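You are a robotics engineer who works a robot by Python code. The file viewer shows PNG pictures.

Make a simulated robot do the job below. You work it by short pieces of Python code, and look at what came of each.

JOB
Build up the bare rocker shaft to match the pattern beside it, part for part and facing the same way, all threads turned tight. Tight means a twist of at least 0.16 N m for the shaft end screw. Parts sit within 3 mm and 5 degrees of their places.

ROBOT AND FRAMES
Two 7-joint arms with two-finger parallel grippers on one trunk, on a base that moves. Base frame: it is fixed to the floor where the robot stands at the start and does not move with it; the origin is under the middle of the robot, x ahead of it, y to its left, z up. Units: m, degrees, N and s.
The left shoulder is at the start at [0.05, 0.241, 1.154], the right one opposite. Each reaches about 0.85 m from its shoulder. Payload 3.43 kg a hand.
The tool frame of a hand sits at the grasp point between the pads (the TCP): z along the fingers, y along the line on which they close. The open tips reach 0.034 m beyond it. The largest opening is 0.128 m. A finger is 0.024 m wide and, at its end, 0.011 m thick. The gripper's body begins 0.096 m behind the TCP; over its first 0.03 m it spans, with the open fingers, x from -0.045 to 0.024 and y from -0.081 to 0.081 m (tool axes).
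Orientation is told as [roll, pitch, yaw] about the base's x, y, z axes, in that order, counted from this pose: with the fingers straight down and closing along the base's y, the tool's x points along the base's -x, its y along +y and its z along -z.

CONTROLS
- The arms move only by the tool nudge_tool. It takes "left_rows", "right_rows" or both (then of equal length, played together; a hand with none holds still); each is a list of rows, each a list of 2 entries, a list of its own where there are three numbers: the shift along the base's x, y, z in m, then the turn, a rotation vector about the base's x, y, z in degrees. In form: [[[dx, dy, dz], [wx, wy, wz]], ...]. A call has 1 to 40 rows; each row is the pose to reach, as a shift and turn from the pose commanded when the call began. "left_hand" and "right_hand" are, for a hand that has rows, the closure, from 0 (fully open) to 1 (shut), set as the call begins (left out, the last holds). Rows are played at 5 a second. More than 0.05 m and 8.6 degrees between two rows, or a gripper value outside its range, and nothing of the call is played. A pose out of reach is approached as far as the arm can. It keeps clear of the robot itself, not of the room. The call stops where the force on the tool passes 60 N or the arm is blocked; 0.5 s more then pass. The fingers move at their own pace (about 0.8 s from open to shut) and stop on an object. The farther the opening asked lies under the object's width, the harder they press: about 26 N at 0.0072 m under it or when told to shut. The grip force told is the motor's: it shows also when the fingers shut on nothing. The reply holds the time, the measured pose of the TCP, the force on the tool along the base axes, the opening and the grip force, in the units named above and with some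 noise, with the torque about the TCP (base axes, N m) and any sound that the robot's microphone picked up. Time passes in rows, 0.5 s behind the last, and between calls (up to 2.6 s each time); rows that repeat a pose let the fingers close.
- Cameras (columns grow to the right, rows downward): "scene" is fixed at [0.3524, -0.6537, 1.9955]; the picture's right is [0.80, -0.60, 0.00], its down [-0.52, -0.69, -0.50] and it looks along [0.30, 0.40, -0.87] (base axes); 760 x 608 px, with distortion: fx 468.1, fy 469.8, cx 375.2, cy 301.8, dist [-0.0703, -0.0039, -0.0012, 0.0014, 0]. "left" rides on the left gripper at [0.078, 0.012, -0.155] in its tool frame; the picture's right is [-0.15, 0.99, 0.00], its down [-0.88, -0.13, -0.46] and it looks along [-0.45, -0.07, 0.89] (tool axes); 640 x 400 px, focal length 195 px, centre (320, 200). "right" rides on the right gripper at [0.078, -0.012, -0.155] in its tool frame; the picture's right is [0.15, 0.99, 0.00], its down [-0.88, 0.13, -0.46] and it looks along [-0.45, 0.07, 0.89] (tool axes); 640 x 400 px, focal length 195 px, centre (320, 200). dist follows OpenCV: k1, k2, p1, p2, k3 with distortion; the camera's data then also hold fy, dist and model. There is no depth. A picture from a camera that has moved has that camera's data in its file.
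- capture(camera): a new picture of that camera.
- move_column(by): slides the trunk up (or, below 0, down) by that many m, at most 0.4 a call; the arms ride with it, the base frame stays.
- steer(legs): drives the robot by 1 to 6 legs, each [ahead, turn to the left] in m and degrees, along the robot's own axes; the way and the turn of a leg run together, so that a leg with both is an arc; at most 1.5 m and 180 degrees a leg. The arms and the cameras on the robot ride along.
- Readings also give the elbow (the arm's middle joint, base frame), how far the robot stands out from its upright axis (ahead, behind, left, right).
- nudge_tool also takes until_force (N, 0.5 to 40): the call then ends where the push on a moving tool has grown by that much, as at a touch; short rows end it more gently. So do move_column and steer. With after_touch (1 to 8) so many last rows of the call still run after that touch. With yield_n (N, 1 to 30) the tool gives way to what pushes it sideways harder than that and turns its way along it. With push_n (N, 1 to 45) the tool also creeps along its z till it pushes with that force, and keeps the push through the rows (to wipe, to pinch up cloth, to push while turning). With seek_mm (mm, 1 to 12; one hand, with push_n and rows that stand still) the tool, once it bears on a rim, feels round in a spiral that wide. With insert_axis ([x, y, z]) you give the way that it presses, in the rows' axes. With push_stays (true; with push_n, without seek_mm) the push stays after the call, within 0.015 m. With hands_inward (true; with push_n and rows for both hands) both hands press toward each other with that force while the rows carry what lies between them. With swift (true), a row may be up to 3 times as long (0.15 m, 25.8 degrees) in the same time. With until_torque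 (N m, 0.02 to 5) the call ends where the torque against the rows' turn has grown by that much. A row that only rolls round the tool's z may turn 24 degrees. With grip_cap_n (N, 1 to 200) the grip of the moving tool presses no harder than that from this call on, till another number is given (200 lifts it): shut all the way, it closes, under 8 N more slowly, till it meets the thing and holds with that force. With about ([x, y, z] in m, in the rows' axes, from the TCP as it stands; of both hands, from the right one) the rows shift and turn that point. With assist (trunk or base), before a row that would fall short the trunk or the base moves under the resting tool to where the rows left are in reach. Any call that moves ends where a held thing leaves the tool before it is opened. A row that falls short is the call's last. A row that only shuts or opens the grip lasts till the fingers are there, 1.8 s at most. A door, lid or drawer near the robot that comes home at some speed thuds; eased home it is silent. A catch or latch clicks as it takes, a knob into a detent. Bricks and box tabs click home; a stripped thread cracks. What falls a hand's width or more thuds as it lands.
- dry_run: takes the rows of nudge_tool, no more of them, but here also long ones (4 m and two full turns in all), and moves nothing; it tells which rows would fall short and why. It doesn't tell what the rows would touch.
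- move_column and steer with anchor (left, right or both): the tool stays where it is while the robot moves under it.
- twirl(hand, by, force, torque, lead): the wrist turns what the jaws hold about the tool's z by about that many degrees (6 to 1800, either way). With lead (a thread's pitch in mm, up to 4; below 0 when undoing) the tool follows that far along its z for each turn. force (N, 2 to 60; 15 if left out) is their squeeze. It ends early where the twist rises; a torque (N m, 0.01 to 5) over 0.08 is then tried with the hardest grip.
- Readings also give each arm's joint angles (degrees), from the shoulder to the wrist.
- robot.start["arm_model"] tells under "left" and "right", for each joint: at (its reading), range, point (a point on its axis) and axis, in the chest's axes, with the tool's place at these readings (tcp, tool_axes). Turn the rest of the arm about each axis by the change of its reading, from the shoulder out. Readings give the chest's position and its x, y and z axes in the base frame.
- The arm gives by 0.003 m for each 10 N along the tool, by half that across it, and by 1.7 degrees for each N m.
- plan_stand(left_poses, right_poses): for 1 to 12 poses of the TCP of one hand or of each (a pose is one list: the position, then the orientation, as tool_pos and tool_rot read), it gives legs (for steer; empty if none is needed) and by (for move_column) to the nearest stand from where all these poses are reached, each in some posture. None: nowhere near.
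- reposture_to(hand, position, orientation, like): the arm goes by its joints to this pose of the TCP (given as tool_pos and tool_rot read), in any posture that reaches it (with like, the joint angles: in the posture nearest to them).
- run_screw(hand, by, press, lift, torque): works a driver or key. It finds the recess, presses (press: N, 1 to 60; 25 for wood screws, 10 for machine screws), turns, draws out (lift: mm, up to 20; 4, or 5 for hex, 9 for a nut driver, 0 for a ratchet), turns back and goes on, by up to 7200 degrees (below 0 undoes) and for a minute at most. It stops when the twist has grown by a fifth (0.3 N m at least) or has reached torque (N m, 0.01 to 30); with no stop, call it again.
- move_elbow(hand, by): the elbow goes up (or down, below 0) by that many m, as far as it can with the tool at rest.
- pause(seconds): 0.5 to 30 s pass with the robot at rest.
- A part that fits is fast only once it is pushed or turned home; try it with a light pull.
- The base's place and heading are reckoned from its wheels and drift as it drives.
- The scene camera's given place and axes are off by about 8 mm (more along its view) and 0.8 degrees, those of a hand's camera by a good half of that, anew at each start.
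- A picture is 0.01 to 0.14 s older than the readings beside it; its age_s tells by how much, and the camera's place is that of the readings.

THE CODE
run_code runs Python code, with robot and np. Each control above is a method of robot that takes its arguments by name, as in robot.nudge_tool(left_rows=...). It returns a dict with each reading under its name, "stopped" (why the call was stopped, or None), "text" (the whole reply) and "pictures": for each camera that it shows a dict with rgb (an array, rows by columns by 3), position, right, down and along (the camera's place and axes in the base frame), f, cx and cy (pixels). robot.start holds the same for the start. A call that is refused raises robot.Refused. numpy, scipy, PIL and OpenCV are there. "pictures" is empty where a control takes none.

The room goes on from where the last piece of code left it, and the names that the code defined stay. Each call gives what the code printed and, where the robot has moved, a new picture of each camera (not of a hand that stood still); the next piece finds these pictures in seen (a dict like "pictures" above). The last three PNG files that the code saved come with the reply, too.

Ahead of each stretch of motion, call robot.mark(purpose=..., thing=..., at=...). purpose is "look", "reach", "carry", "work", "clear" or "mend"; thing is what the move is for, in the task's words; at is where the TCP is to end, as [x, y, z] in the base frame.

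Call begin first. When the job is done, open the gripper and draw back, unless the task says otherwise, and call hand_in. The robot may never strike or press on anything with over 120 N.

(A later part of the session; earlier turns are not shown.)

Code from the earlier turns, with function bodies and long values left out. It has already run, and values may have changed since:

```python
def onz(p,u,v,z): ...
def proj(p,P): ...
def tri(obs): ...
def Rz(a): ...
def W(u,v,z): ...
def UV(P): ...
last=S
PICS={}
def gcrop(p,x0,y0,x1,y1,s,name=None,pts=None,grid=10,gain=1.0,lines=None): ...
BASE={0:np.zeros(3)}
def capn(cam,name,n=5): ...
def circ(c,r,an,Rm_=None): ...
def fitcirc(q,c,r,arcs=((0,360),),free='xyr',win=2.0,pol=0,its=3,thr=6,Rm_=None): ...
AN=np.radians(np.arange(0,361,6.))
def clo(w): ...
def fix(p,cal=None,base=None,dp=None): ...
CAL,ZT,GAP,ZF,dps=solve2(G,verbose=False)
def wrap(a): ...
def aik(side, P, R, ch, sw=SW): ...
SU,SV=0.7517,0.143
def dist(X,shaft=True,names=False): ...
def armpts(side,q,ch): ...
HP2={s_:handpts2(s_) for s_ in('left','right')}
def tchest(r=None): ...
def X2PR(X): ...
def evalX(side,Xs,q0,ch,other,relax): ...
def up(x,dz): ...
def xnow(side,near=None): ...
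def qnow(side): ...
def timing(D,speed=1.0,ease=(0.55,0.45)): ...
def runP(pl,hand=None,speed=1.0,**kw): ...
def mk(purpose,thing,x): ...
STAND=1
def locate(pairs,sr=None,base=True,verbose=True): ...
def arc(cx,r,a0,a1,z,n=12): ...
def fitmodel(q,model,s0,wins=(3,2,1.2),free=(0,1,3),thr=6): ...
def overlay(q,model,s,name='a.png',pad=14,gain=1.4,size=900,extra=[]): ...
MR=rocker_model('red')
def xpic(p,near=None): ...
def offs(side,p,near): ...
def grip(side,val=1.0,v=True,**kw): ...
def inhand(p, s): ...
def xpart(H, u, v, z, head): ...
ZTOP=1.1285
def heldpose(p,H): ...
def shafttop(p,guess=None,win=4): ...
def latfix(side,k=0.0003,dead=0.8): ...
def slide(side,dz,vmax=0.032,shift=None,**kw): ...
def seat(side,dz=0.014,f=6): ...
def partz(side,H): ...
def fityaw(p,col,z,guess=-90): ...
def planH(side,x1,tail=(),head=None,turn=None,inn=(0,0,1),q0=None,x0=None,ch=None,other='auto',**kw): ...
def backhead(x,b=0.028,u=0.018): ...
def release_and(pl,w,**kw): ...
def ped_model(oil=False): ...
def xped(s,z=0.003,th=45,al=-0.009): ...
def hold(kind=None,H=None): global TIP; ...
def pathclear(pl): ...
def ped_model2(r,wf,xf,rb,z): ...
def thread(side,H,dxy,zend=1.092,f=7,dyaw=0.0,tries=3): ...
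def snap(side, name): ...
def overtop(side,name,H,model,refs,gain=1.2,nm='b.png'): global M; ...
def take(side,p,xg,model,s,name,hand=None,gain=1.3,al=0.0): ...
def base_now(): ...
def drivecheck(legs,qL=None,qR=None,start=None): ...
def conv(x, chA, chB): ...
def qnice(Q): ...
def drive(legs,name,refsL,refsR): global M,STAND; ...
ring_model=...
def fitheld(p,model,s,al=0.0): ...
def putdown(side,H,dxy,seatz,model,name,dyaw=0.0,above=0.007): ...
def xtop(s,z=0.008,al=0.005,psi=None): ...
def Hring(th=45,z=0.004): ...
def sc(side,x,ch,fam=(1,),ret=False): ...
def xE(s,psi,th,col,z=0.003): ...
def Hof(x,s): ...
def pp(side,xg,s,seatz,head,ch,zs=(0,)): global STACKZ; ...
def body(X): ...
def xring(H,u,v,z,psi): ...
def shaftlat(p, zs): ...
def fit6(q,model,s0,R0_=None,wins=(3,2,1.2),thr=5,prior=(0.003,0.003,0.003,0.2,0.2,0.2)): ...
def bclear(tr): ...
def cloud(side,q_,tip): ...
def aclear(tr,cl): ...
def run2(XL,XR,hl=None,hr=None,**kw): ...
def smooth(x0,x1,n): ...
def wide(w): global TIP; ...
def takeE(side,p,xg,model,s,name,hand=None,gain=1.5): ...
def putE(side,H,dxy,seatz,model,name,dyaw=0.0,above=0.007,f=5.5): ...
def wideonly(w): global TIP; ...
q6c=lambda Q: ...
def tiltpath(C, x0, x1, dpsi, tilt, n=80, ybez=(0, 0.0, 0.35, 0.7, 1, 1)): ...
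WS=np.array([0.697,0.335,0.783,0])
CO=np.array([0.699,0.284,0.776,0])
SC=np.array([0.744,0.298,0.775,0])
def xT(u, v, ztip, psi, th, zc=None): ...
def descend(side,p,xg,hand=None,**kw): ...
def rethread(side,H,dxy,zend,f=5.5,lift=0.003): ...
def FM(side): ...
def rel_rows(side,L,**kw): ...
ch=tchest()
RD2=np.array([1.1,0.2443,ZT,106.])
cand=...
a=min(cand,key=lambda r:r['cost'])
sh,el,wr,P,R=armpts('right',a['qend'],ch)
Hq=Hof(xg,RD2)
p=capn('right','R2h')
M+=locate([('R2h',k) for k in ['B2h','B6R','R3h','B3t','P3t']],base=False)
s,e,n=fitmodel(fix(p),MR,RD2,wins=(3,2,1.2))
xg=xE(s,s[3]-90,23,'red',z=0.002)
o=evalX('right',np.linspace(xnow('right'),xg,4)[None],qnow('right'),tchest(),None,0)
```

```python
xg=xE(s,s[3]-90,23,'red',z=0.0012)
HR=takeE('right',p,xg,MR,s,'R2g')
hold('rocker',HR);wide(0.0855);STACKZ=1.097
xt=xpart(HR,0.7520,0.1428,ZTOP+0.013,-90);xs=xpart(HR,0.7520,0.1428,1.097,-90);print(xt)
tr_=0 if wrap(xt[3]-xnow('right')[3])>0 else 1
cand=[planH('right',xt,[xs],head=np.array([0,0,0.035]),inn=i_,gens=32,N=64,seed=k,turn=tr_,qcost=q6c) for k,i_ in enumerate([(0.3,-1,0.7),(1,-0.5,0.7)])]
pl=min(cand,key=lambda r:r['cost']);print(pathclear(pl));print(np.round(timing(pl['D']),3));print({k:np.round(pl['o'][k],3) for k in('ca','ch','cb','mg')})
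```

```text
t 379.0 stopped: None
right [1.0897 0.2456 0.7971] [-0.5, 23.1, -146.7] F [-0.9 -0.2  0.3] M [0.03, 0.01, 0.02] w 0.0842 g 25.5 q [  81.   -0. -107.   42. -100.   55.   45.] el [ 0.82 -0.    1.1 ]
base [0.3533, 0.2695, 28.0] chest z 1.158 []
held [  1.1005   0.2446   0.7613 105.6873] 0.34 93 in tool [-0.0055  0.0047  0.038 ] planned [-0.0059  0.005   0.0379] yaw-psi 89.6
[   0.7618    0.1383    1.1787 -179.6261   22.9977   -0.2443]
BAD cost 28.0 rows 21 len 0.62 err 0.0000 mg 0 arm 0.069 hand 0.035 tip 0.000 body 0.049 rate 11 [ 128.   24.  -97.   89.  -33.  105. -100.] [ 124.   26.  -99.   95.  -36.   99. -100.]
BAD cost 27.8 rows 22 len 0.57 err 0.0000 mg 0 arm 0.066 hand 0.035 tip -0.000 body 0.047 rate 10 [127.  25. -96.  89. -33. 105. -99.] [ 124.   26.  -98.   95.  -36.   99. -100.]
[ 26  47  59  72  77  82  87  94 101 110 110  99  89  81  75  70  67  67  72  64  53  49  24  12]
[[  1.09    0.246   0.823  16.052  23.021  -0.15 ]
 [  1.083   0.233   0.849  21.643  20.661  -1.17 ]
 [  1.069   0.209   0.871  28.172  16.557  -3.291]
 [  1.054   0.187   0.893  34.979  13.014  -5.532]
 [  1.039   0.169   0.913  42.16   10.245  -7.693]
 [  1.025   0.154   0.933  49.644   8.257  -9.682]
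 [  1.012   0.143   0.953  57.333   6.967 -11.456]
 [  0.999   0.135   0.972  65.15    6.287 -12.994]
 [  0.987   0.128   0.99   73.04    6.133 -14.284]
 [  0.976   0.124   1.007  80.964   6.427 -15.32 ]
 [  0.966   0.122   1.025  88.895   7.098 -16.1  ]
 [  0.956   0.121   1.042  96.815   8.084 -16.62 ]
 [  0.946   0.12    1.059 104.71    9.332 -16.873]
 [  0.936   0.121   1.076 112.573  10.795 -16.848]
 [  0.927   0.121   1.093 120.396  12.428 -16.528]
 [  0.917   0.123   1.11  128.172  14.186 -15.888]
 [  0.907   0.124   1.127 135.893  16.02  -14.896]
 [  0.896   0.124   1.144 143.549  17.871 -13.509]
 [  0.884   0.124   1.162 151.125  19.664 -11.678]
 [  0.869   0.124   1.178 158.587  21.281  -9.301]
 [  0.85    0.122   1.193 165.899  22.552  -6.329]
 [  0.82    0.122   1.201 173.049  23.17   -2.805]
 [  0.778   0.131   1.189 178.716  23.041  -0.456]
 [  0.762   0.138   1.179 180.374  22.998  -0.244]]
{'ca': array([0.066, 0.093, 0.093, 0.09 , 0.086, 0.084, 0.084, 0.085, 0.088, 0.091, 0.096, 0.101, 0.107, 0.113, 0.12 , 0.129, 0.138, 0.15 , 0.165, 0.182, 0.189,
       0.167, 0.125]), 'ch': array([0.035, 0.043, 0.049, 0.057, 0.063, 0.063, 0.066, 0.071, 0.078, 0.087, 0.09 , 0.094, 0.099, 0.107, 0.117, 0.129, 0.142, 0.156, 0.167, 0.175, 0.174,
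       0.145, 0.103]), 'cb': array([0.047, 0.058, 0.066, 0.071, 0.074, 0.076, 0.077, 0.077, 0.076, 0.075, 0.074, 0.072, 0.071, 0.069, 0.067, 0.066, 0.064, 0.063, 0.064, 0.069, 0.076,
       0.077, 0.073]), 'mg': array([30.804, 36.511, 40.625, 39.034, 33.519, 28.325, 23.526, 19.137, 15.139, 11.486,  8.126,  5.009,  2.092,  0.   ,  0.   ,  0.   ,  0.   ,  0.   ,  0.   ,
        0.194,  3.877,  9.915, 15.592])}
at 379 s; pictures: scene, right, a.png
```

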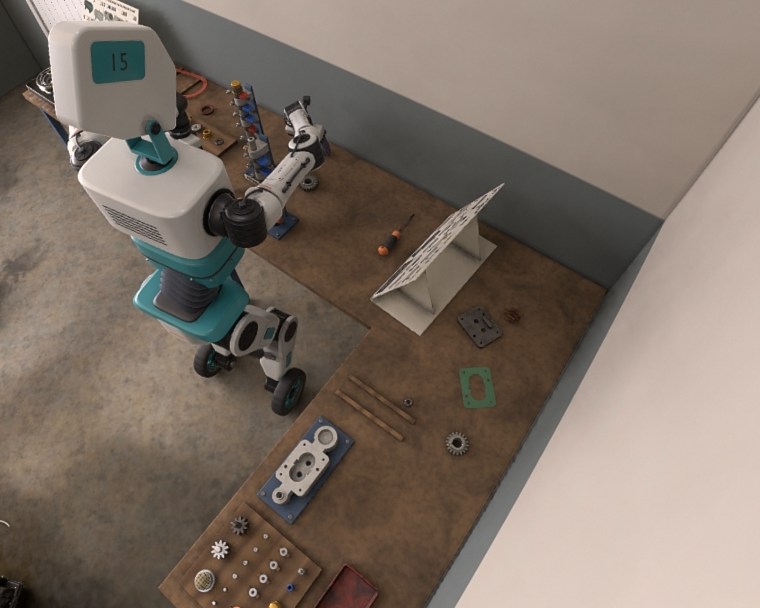

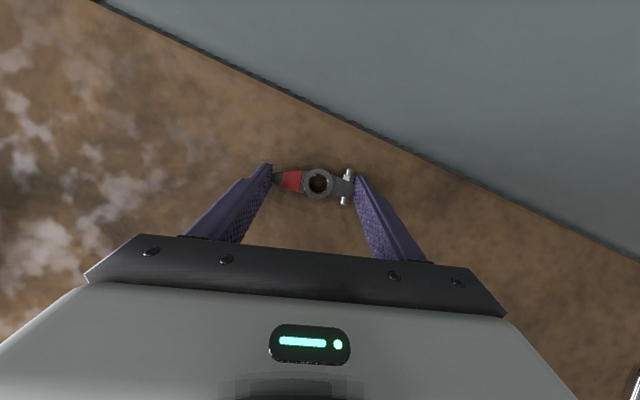

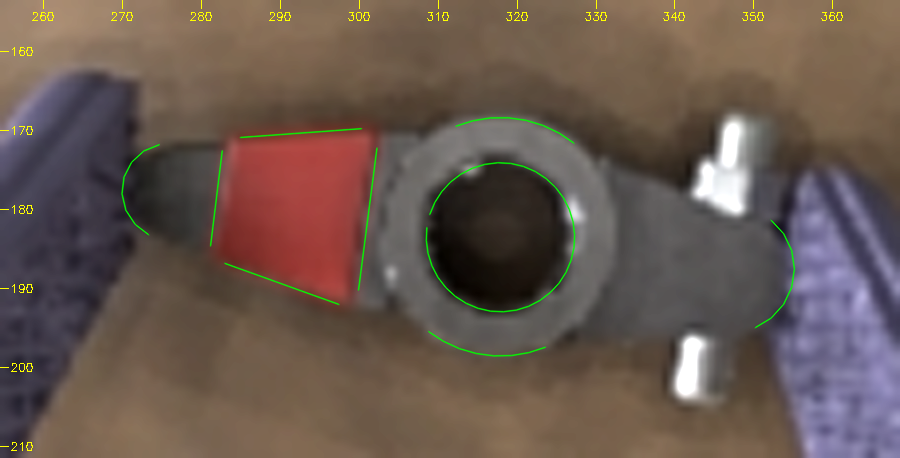

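```python
cand+=[planH('right',xt,[xs],head=np.array([0,0,0.035]),inn=(0.3,-1,0.7),gens=24,seed=k,turn=tr_) for k in(0,3,4)]
good=[c for c in cand if c['ok']];pl=min(good or cand,key=lambda r:r['cost']);print(pathclear(pl),{k:round(float(pl['o'][k].min()),3) for k in('ca','ch','cb','mg')})
mk('carry','red rocker',xs)
runP(pl)
p,s0,s1=overtop('right','R2t',HR,MR,['B2t','P3t','B3t','R3t'])
q=fix(p);s0,Rp=heldpose(p,HR)
ex=[proj(q,circ(W(SU,SV,ZTOP),0.0049,AN)),proj(q,circ(W(SU,SV,ZTOP),0.0068,AN))]
overlay(q,MR[:1],s0,'a.png',extra=ex,gain=1.4,pad=8);print(partz('right',HR),shafttop(p,win=3))
print('raw-cmd',np.round(UV(Rz(BASE[STAND][2])@np.array(last['right_tool_pos'])+[*BASE[STAND][:2],0])-xt[:3],4))
```

```text
OK  cost 14.8 rows 23 len 0.68 err 0.0000 mg 11 arm 0.058 hand 0.034 tip -0.003 body 0.056 rate 20 [ 129.   24.  -98.   89.  -32.  104. -101.] [ 126.   26. -101.   95.  -35.   99. -101.]
BAD cost 27.1 rows 21 len 0.57 err 0.0000 mg 0 arm 0.071 hand 0.037 tip -0.001 body 0.051 rate 11 [113.  24. -76.  89. -43. 114. -88.] [108.  26. -78.  95. -47. 109. -88.]
OK  cost 13.8 rows 23 len 0.65 err 0.0000 mg 10 arm 0.061 hand 0.034 tip -0.000 body 0.054 rate 16 [ 128.   24.  -97.   89.  -33.  105. -100.] [ 125.   26.  -99.   95.  -36.   99. -100.]
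[ 26  50  66  82  98 112 108  98  90  90  97 107 110 110 102  94  84  73  65  60  53  46  32  19  12] {'ca': 0.061, 'ch': 0.034, 'cb': 0.054, 'mg': 10.164}
t 384.6 stopped: None
right [0.7614 0.1374 1.1783] [-0.1, 22.8, 17.8] F [-0.3  0.1 -2.2] M [-0.03, 0.0, 0.02] w 0.0842 g 25.7 q [ 128.   25.  -97.   89.  -33.  105. -100.] el [ 0.76 -0.14  1.34]
base [0.3533, 0.2695, 28.0] chest z 1.1588 []
  q-pred [-0.  0.  0.  0. -0. -0.  0.]
{('R2t', 'B2t'): (105, 0.12), ('R2t', 'P3t'): (117, 0.13), ('R2t', 'B3t'): (95, 0.11), ('R2t', 'R3t'): (31, 0.1)}
R2t [-0.5  0.7  0.6 -1.4  0.1  1.6]
BASE [ 0.0059  0.0023 -0.3092]
part [  0.7517   0.1429   1.1407 -89.9553] refit [  0.7516   0.1435   1.1407 -90.3143] 0.28 86
[  0.752    0.1426   1.1412 -90.0155] (array([0.7519, 0.1446, 1.1285]), np.float64(0.0054), 0.15, 61)
raw-cmd [-0.0004 -0.0009 -0.0004]
at 385 s; pictures: scene, right, b.png, a.png
```

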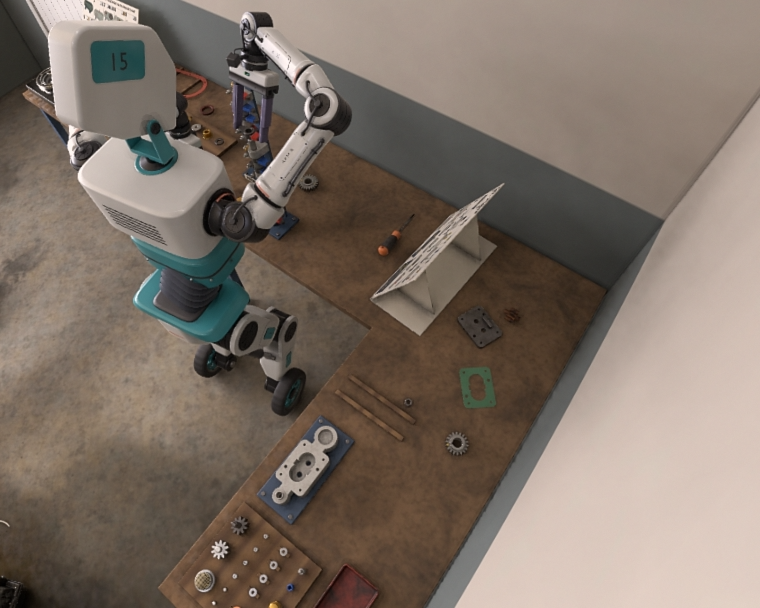

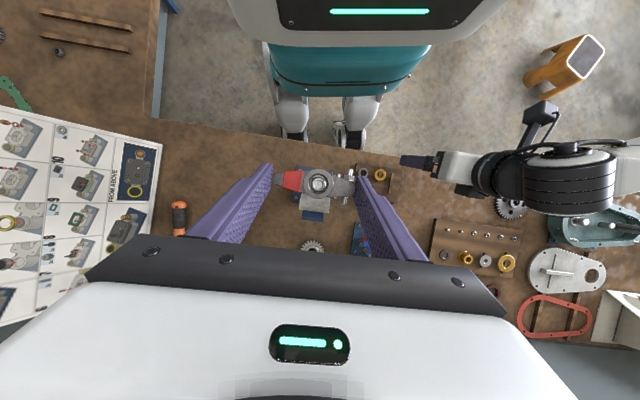

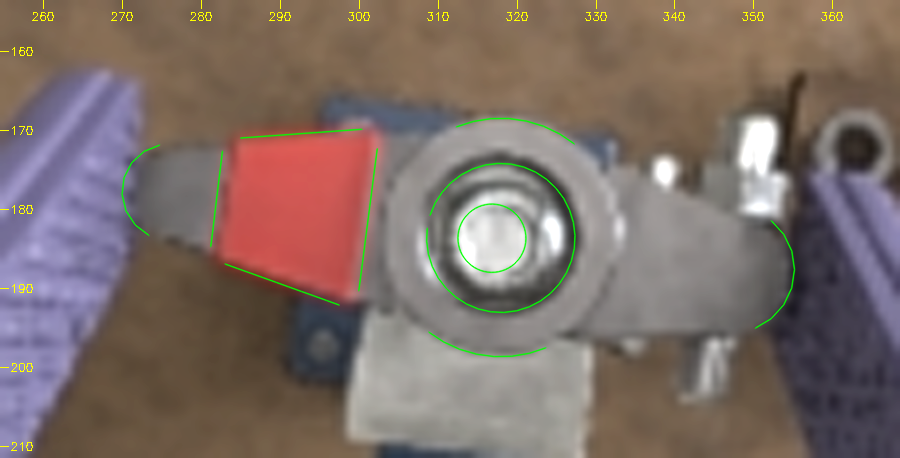

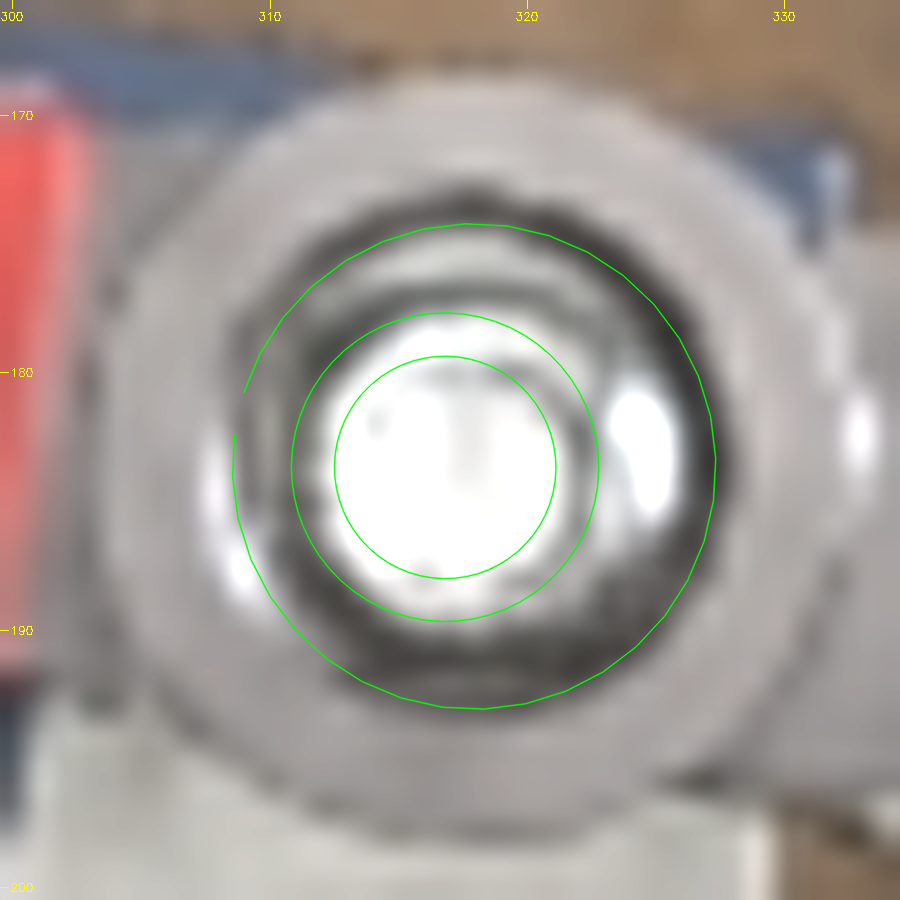

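```python
ok=thread('right',HR,[0.0002,0.0008],f=5.5,tries=2,zend=1.104)
p=snap('right','R2v');s0,Rp=heldpose(p,HR);overlay(fix(p),MR,s0);print(ok,s0)
if ok:
    seat('right',0.016);print('seated',partz('right',HR))
    p=snap('right','R2s');s0,Rp=heldpose(p,HR);overlay(fix(p),MR,s0,'b.png',pad=25)
```

```text
t 386.6 stopped: None
right [0.762  0.1388 1.143 ] [-0.4, 23.0, 17.7] F [ 2.3 -2.2 -1. ] M [-0.02, -0.05, 0.07] w 0.0842 g 26.2 q [ 125.   25.  -99.   93.  -35.  100. -100.] el [ 0.77 -0.15  1.32]
base [0.3533, 0.2695, 28.0] chest z 1.1578 []
   part [  0.752    0.1435   1.1044 -90.0115]
True [  0.7519   0.1435   1.1044 -89.9962]
t 388.0 stopped: stopped in row 4 (right hand): the force on the tool changed by as much as was asked; the commanded pose now lies on the row's line, as far along as the tool got
right [0.7635 0.1396 1.1321] [-0.4, 22.9, 17.7] F [ 3.6 -1.2 -2.2] M [-0.02, -0.1, 0.0] w 0.0842 g 26.0 q [ 125.   26.  -99.   94.  -36.   99. -100.] el [ 0.77 -0.15  1.32]
base [0.3533, 0.2696, 28.0] chest z 1.1577 []
seated [  0.7526   0.1436   1.095  -90.0481]
at 388 s; pictures: scene, right, a.png, b.png
```

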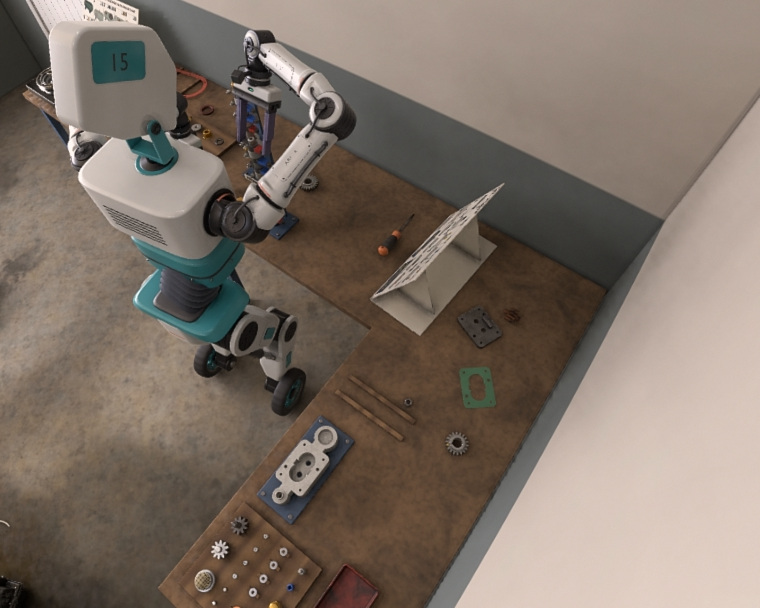

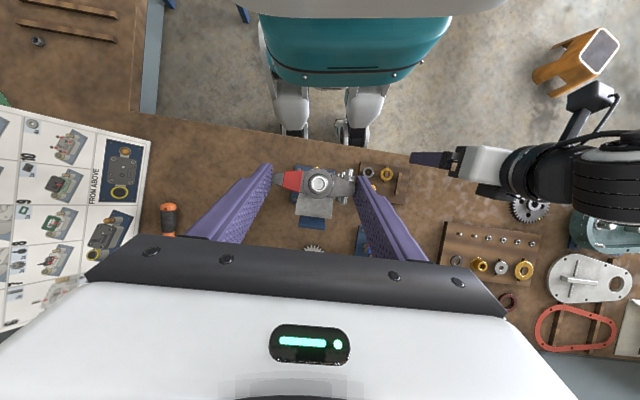

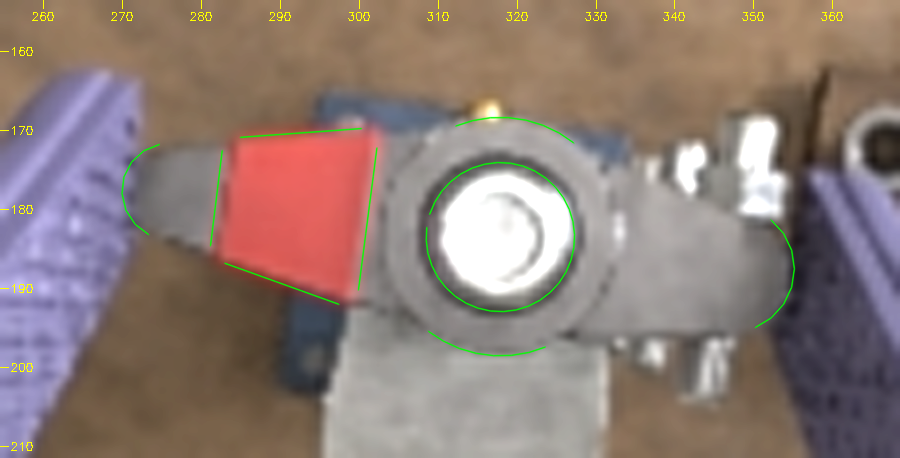

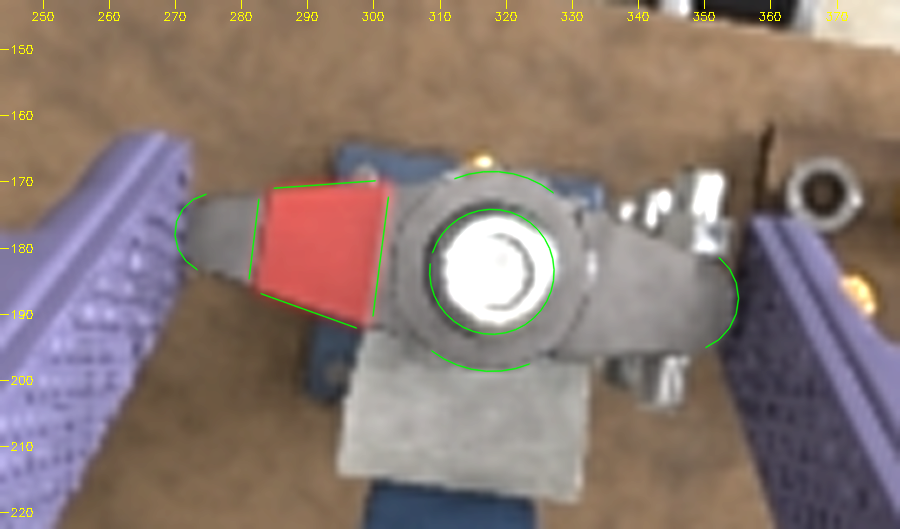

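```python
wideonly(0.105);STACKZ=1.09
x0=xnow('right');res=[]
for xo in([0.77,-0.045,1.04,95,78,0],[0.79,-0.04,1.05,100,75,0]):
    xo=np.array(xo,float);xo[3]+=360*round((x0[3]-xo[3])/360)
    a=planH('right',xo,[],head=np.array([0,0,0.055]),inn=(0,0.3,1),gens=26,N=64,turn=0,minin=0.01);res.append((a,xo));print(pathclear(a))
    P,R=X2PR(xo);print('camera',P+R@np.array([0.078,-0.012,-0.155]),'elbow',np.round(a['o']['EL'][-1],2))
```

```text
OK  cost 6.6 rows 14 len 0.28 err 0.0000 mg 11 arm 0.098 hand 0.156 tip 0.001 body 0.066 rate 8 [ 107.  106. -117.  119.  -19.   69.  -93.] [ 107.  106. -117.  119.  -19.   69.  -93.]
[ 36  59  64  64  63  62  64  63  61  66  71  73  74  79  89 100 105]
camera [ 0.7698 -0.1809  1.1485] elbow [ 0.51 -0.38  1.13]
OK  cost 6.2 rows 13 len 0.26 err 0.0000 mg 11 arm 0.103 hand 0.156 tip 0.000 body 0.070 rate 8 [ 107.   98. -114.  113.  -19.   72.  -91.] [ 107.   98. -114.  113.  -19.   72.  -91.]
[ 36  59  64  65  62  60  61  61  61  63  69  74  77  86  99 105]
camera [ 0.8007 -0.1696  1.1655] elbow [ 0.55 -0.38  1.14]
at 388 s; pictures: none, as the robot has not moved
```

```python
a,xo=res[0];hold();mk('clear','red rocker',xo)
release_and(a,0.105)
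p=capn('right','Ob1',8);M+=locate([('Ob1',k) for k in ['R3t','S2t','S2s','B5R']],base=False)
gcrop(p,230,0,450,240,4,'a.png',gain=1.2)
MW=ring_model(0.017,0.0095,0.003);MC=ring_model(0.015,0.0095,0.0095);MH=[(arc(0,0.0135,0,350,0.0125,36),0)]
for k in('B6L','B4L','PkL','BLh','W1m'):
    q=fix(PICS[k]);print(k,[ (np.round(s[:2],4).tolist(),e,n) for s,e,n in[fitmodel(q,m_,g,wins=(2.5,1.5,1.2),free=(0,1)) for m_,g in((MW,WS),(MC,CO),(MH,SC))]] if k not in('B6L',) else fitmodel(q,MW,WS,wins=(2.5,1.5,1.2),free=(0,1)))
```

```text
t 392.5 stopped: None
right [ 0.769  -0.0436  1.0404] [0.4, 78.1, -67.2] F [ 0.4 -0.2  0.2] M [0.0, 0.0, -0.01] w 0.1048 g 0.1 q [ 104.  105. -114.  119.  -18.   69.  -93.] el [ 0.52 -0.38  1.13]
base [0.3533, 0.2696, 28.0] chest z 1.1538 []
  q-pred [-3. -0.  3.  0.  1. -0. -0.]
{('Ob1', 'R3t'): (3, 0.09), ('Ob1', 'S2t'): (3, 0.17), ('Ob1', 'S2s'): (3, 0.67), ('Ob1', 'B5R'): (11, 0.11)}
Ob1 [ 0.7 -0.4  0.1 -0.1 -0.3 -0.9]
BASE [ 0.0059  0.0023 -0.3092]
B6L (array([0.6986, 0.3357, 0.783 , 0.    ]), 0.19, 68)
B4L [([0.6984, 0.3353], 0.1, 72), ([0.7, 0.2853], 0.18, 70), ([0.7451, 0.2979], 0.1, 36)]
PkL [([0.6987, 0.3353], 0.2, 72), ([0.6999, 0.2853], 0.18, 71), ([0.7454, 0.2979], 0.21, 36)]
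BLh [([0.6974, 0.3346], 0.21, 39), ([0.6993, 0.2851], 0.21, 71), ([0.7445, 0.2976], 0.3, 36)]
W1m [([0.6974, 0.3366], 0.21, 64), ([0.6987, 0.2854], 0.15, 36), ([0.744, 0.299], 0.24, 36)]
at 393 s; pictures: scene, right, a.png
```

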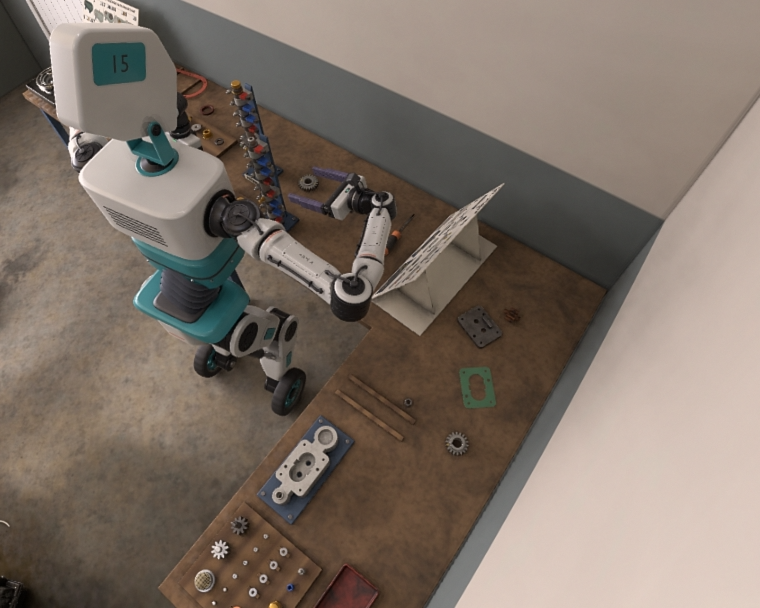

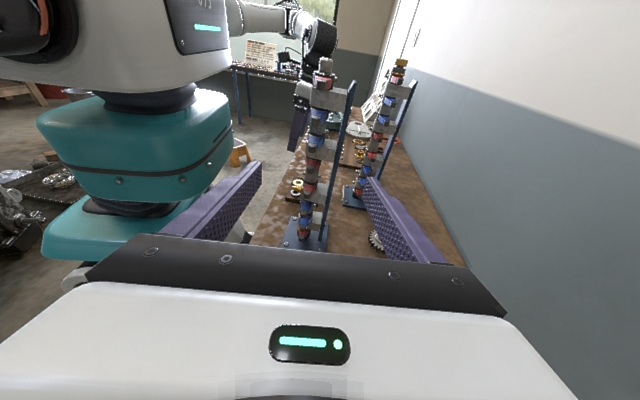

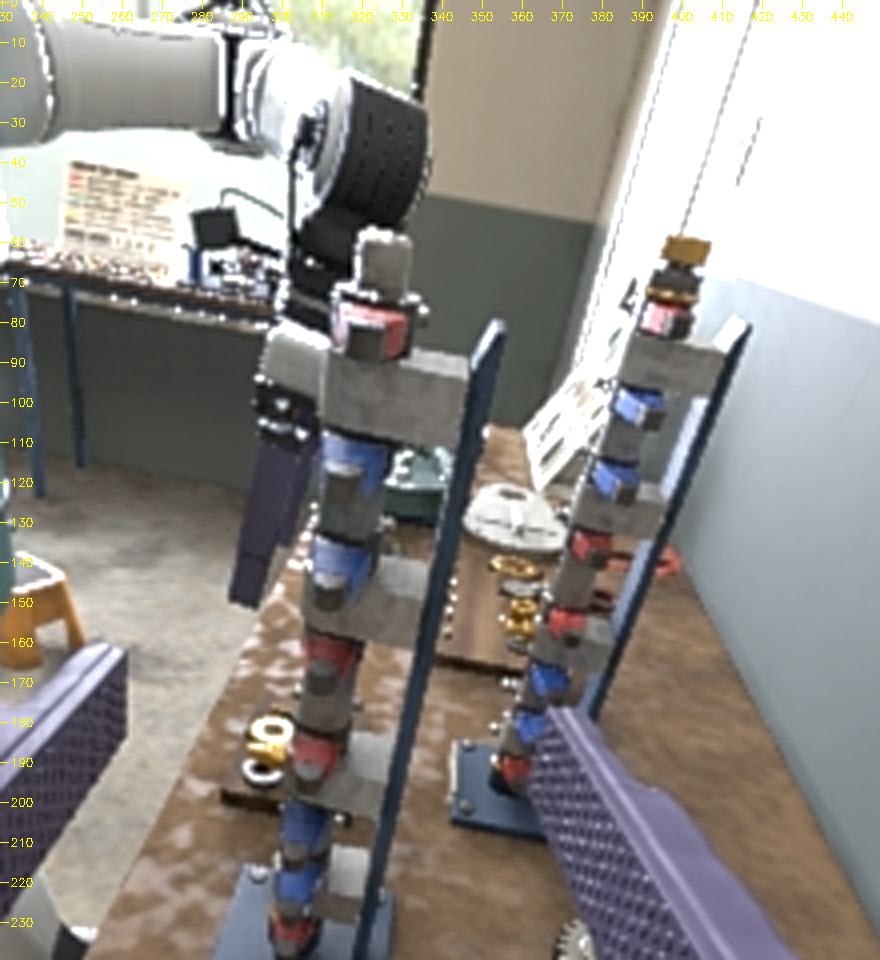

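```python
q=fix(PICS['B4L'])
print('stick',[UV(onz(q,*a,0.783)) for a in[(394.5,139),(399.5,139.5),(386.5,177),(392,177.5)]])
print('washer stick',[UV(onz(q,*a,0.783)) for a in[(415,161.5),(420.5,162),(409.5,189),(415,190)]])
# heights from two views
qa,qb=fix(PICS['B4L']),fix(PICS['BLh'])
def fitz(names,c0,r,pol=0):
    qs=[fix(PICS[k]) for k in names];c=W(*c0)
    cs=[fitcirc(q_,c,r,free='xy',win=2.0,pol=pol)[0] for q_ in qs];X,e=tri([(q_,*proj(q_,np.array([c_]))[0]) for q_,c_ in zip(qs,cs)]);return UV(X),e
print('washer',fitz(['B4L','PkL','B6L','R3s','S3s'],[0.6985,0.3355,0.786],0.017))
print('collar',fitz(['B4L','PkL','BLh','R3s','P3s'],[0.6995,0.2853,0.7855],0.015))
print('screw',fitz(['B4L','PkL','BLh','W1m','P3s'],[0.745,0.298,0.7875],0.0135))
print('tray corner',[tri([(fix(PICS['B4L']),*a),(fix(PICS['BLh']),*b)]) for a,b in[((470,137),(527,173)),((457,200),(590,256))]])
WS[:2]=[0.6985,0.3355];CO[:2]=[0.6997,0.2853];SC[:2]=[0.745,0.298]
```

```text
stick [array([0.7483, 0.3769, 0.783 ]), array([0.7489, 0.3693, 0.783 ]), array([0.689 , 0.3772, 0.783 ]), array([0.6897, 0.3688, 0.783 ])]
washer stick [array([0.72  , 0.3396, 0.783 ]), array([0.7207, 0.3314, 0.783 ]), array([0.6772, 0.3392, 0.783 ]), array([0.6772, 0.3308, 0.783 ])]
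Traceback (most recent call last):
  File "code208", line 9, in <module>
    print('washer',fitz(['B4L','PkL','B6L','R3s','S3s'],[0.6985,0.3355,0.786],0.017))
                   ~~~~^^^^^^^^^^^^^^^^^^^^^^^^^^^^^^^^^^^^^^^^^^^^^^^^^^^^^^^^^^^^^
  File "code208", line 8, in fitz
    cs=[fitcirc(q_,c,r,free='xy',win=2.0,pol=pol)[0] for q_ in qs];X,e=tri([(q_,*proj(q_,np.array([c_]))[0]) for q_,c_ in zip(qs,cs)]);return UV(X),e
                                                                            ^^^^^^^^^^^^^^^^^^^^^^^^^^^^^^^^
TypeError: Value after * must be an iterable, not numpy.float64
at 393 s; pictures: none, as the robot has not moved
```

```python
def fitz(names,c0,r,pol=0):
    qs=[fix(PICS[k]) for k in names];c=W(*c0)
    cs=[fitcirc(q_,c,r,free='xy',win=2.0,pol=pol)[0] for q_ in qs];X,e=tri([(q_,*np.ravel(proj(q_,np.array([c_])))) for q_,c_ in zip(qs,cs)]);return UV(X),e
print('washer',fitz(['B4L','PkL','B6L','R3s','W1m','L4b'],[0.6985,0.3355,0.786],0.017))
print('collar',fitz(['B4L','PkL','BLh','R3s','P3s','L4b'],[0.6995,0.2853,0.7855],0.015))
print('screw',fitz(['B4L','PkL','BLh','W1m','P3s','L4b'],[0.745,0.298,0.7875],0.0135))
print('tray corner',[UV(tri([(fix(PICS['B4L']),*a),(fix(PICS['BLh']),*b)])[0]) for a,b in[((470,137),(527,173)),((457,200),(590,256))]])
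WS[:2]=[0.6985,0.3355];CO[:2]=[0.6997,0.2853];SC[:2]=[0.745,0.298]
hold();wide(0.042);STACKZ=1.113
x0=xnow('left');ps=180+360*round((x0[3]-180)/360)
xg=xT(*WS[:2],0.778,ps,10,zc=0.7845)
a=planH('left',up(xg,0.03),[xg],out=(0.3,-1,-0.3),gens=20,minout=0.02,minin=0.02);print(pathclear(a),xg)
```

```text
washer (array([0.6977, 0.3359, 0.7877]), [0.0005, 0.0002, 0.0006, 0.0009, 0.0009, 0.0002])
collar (array([0.6997, 0.2857, 0.7863]), [0.0001, 0.0002, 0.0003, 0.0008, 0.0013, 0.0003])
screw (array([0.7446, 0.2984, 0.7883]), [0.0002, 0.0002, 0.0002, 0.0009, 0.0009, 0.0003])
tray corner [array([0.7697, 0.2684, 0.7843]), array([0.6738, 0.2633, 0.7771])]
OK  cost 1.7 rows 2 len 0.11 err 0.0000 mg 12 arm 0.065 hand 0.072 tip 0.000 body 0.074 rate 11 [  90.   37. -106.  122.  -89.   79. -106.] [  87.   36. -108.  120.  -93.   77. -106.]
[113  87  66  52] [  0.7036   0.3355   0.8136 180.      10.       0.    ]
at 393 s; pictures: none, as the robot has not moved
```

```python
WS[2]=0.784;CO[2]=0.7763;SC[2]=0.7763
xg=xT(*WS[:2],0.7785,ps,10,zc=0.7855)
mk('reach','brass washer',xg)
a=planH('left',up(xg,0.028),[xg],out=(0.3,-1,-0.3),gens=20,minout=0.02,minin=0.02)
runP(a,hand=clo(0.0405),speed=0.7)
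p=capn('left','W2h');M+=locate([('W2h',k) for k in ['B6L','B4L','PkL','W1h']],base=False)
s,e,n=fitmodel(fix(p),MW,WS,wins=(3,2,1.2),free=(0,1));print(s,e,n);overlay(fix(p),MW,s,pad=45)
xg=xT(*s[:2],0.7785,ps,10,zc=0.7855);print(xpic(p,ps),xnow('left',ps),xg,last['left_grip_width'])
```

```text
OK  cost 1.7 rows 2 len 0.11 err 0.0000 mg 12 arm 0.066 hand 0.072 tip 0.000 body 0.074 rate 12 [  90.   36. -106.  122.  -89.   79. -106.] [  87.   36. -108.  120.  -93.   77. -106.]
t 394.6 stopped: None
left [0.7045 0.3368 0.841 ] [-0.1, 9.9, 17.3] F [ 1.1 -0.2  0.2] M [0.0, 0.0, 0.01] w 0.0401 g 0.1 q [  90.   36. -107.  122.  -89.   78. -106.] el [0.66 0.61 1.15]
base [0.3533, 0.2695, 28.0] chest z 1.1558 []
  q-pred [ 1. -0. -1.  0. -0. -1.  0.]
{('W2h', 'B6L'): (63, 0.13), ('W2h', 'B4L'): (57, 0.18), ('W2h', 'PkL'): (35, 0.12), ('W2h', 'W1h'): (28, 0.07)}
W2h [ 0.3  0.2 -0.4  0.2 -0.1  2.7]
BASE [ 0.0059  0.0023 -0.3092]
[0.6982 0.3359 0.784  0.    ] 0.2 72
[  0.703    0.3352   0.8409 179.961    9.8095  -0.1983] [  0.7035   0.3356   0.8417 179.9326   9.9506  -0.0541] [  0.7033   0.3359   0.8141 180.      10.       0.    ] 0.0401
at 395 s; pictures: scene, left, a.png
```

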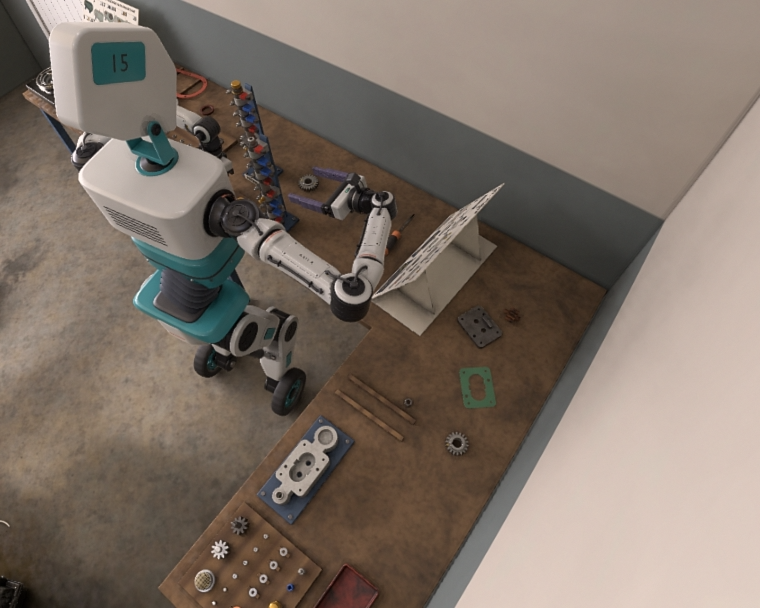

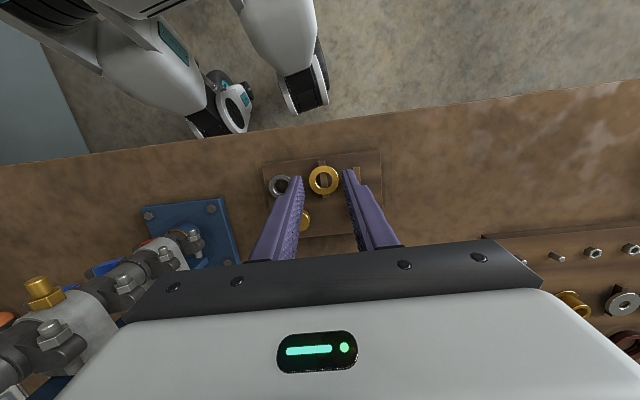

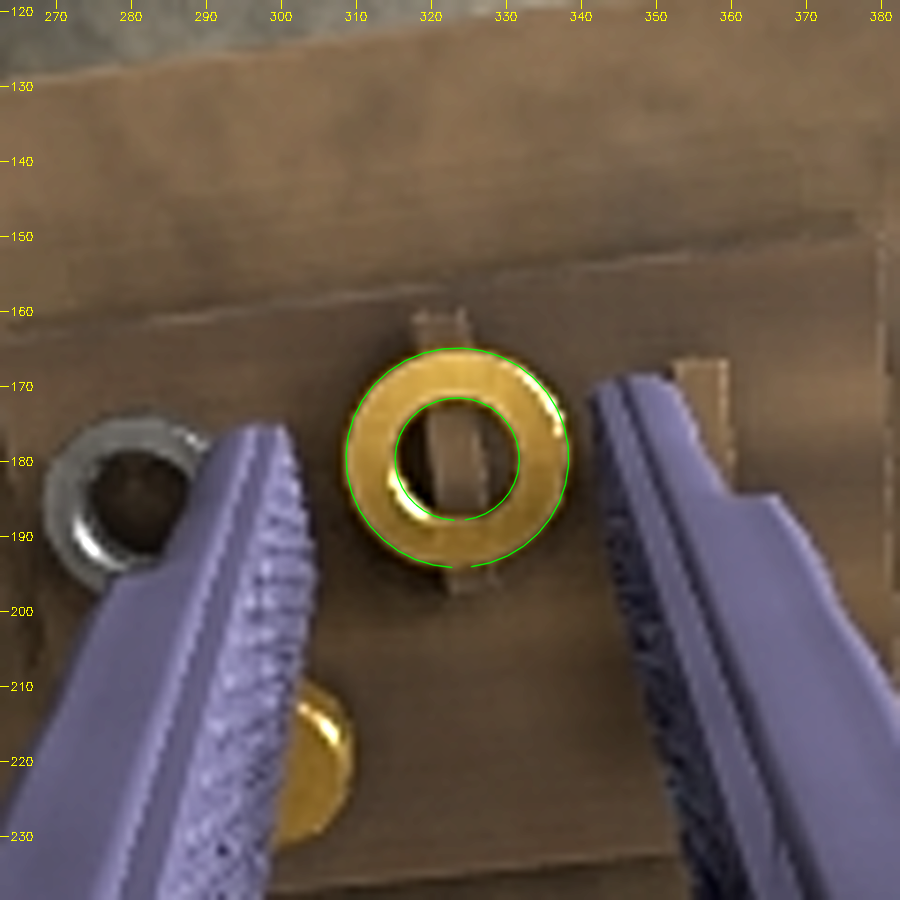

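```python
hold();d=offs('left',p,ps);r=descend('left',p,xg,until_force=6)
assert r['stopped'] is None
grip('left');p=snap('left','W2g');g=s.copy();g[:2]+=d[:2]
s1,e,n=fitmodel(fix(p),MW,g,wins=(2.5,1.5,1.2),free=(0,1));overlay(fix(p),MW,s1,pad=30);HL=inhand(p,s1);print(s1,e,n,HL[0],Hof(xg,s)[0])
hold('ring',HL);STACKZ=1.113
xt=xring(HL,0.7512,0.1435,ZTOP+0.014,-90);xs=xring(HL,0.7512,0.1435,1.114,-90)
pl=planH('left',xt,[xs],head=np.array([0,0,0.035]),inn=(0,1,0.6),gens=26,N=64,turn=0);print(pathclear(pl))
```

```text
t 396.3 stopped: None
left [0.7048 0.3347 0.8174] [-0.1, 9.9, 17.3] F [-1.4 -0.4 -0.3] M [-0.02, 0.0, -0.03] w 0.0401 g 0.0 q [  88.   36. -109.  120.  -92.   76. -106.] el [0.66 0.61 1.14]
base [0.3533, 0.2695, 28.0] chest z 1.1558 []
t 397.1 stopped: None
left [0.7048 0.3347 0.8174] [-0.1, 9.9, 17.3] F [0.8 0.3 0. ] M [0.02, 0.0, 0.0] w 0.0324 g 26.3 q [  88.   36. -109.  120.  -92.   76. -106.] el [0.66 0.61 1.14]
base [0.3533, 0.2695, 28.0] chest z 1.1558 []
[0.698  0.3356 0.784  0.    ] 0.19 71 [0.0007 0.0002 0.0324] [-0.0003 -0.      0.0305]
OK  cost 7.3 rows 11 len 0.46 err 0.0000 mg 19 arm 0.064 hand 0.048 tip 0.000 body 0.045 rate 9 [133.   9. -91.  90. -45.  86. -17.] [131.  10. -92.  95. -47.  82. -16.]
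[ 47  87 124 120 112 104  94  82  66  59  57  45  23  15]
at 397 s; pictures: scene, left, a.png
```

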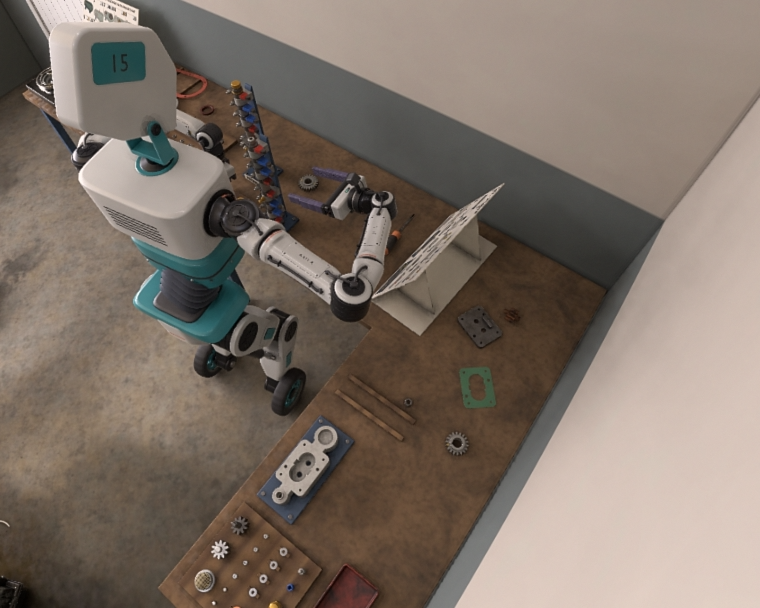

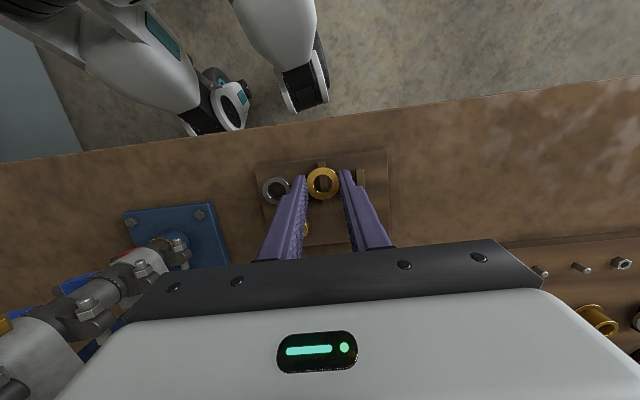

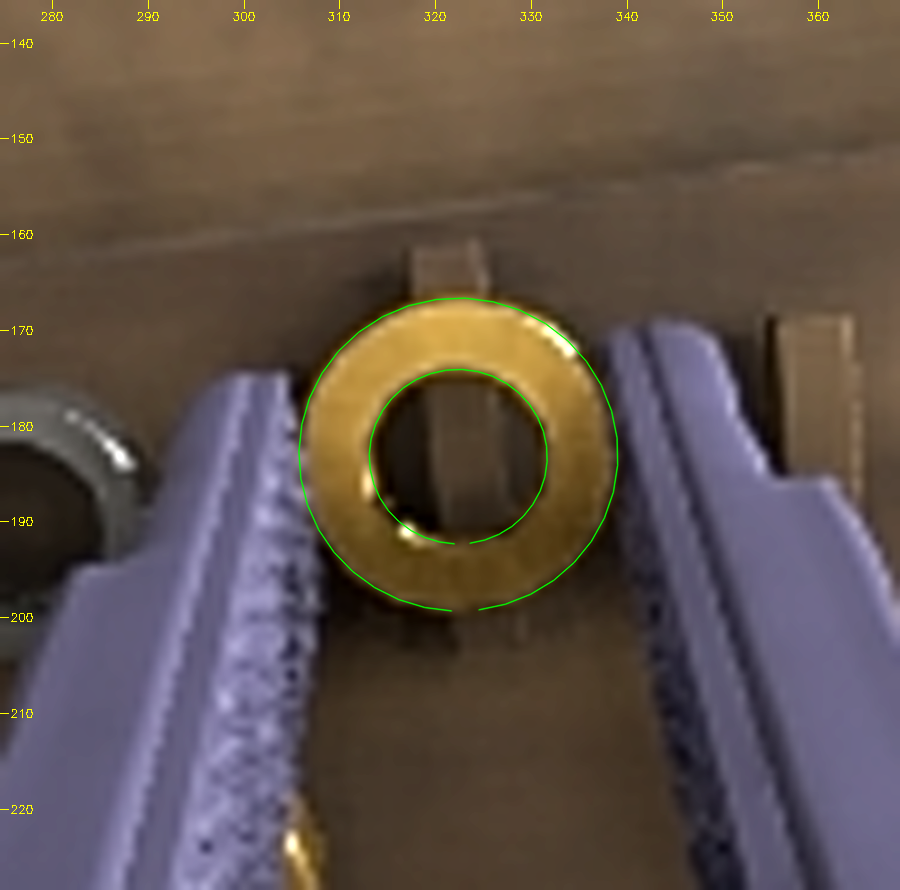

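```python
mk('carry','brass washer',xs)
runP(pl,speed=0.9)
p,s0,s1=overtop('left','W2t',HL,MW,['B2t','BLt','RLt','B3t'])
q=fix(p);s0,Rp=heldpose(p,HL)
ex=[proj(q,circ(W(SU,SV,ZTOP),0.0049,AN)),proj(q,circ(W(SU,SV,ZTOP),0.0068,AN))]
overlay(q,MW,s0,'a.png',extra=ex,gain=1.3,pad=8);print(partz('left',HL),shafttop(p,win=3))
print('raw-cmd',np.round(UV(Rz(BASE[STAND][2])@np.array(last['left_tool_pos'])+[*BASE[STAND][:2],0])-xt[:3],4))
pr=capn('right','Ob2',8);gcrop(pr,290,25,370,105,11,'c.png',gain=1.1)
```

```text
t 400.6 stopped: None
left [0.7529 0.1504 1.1758] [-0.3, 10.0, 107.6] F [-0.6 -0.1 -1. ] M [0.0, -0.04, 0.01] w 0.0324 g 25.6 q [132.   9. -90.  90. -46.  86. -17.] el [0.65 0.47 1.36]
base [0.3533, 0.2696, 28.0] chest z 1.1583 []
  q-pred [-1.  0.  1.  0. -1.  0.  1.]
{('W2t', 'B2t'): (109, 0.15), ('W2t', 'BLt'): (78, 0.14), ('W2t', 'RLt'): (86, 0.12), ('W2t', 'B3t'): (190, 0.12)}
W2t [-2.   0.3  1.1 -0.8 -0.   3.6]
BASE [ 0.0059  0.0023 -0.3092]
part [ 0.7511  0.1442  1.1437 90.3933] refit [ 0.7512  0.1449  1.1437 98.3454] 0.39 63
[ 0.7518  0.1436  1.1428 90.2348] (array([0.7502, 0.1445, 1.1285]), np.float64(0.0052), 0.14, 59)
raw-cmd [0.0016 0.0006 0.0015]
at 401 s; pictures: scene, left, b.png, a.png, c.png
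```

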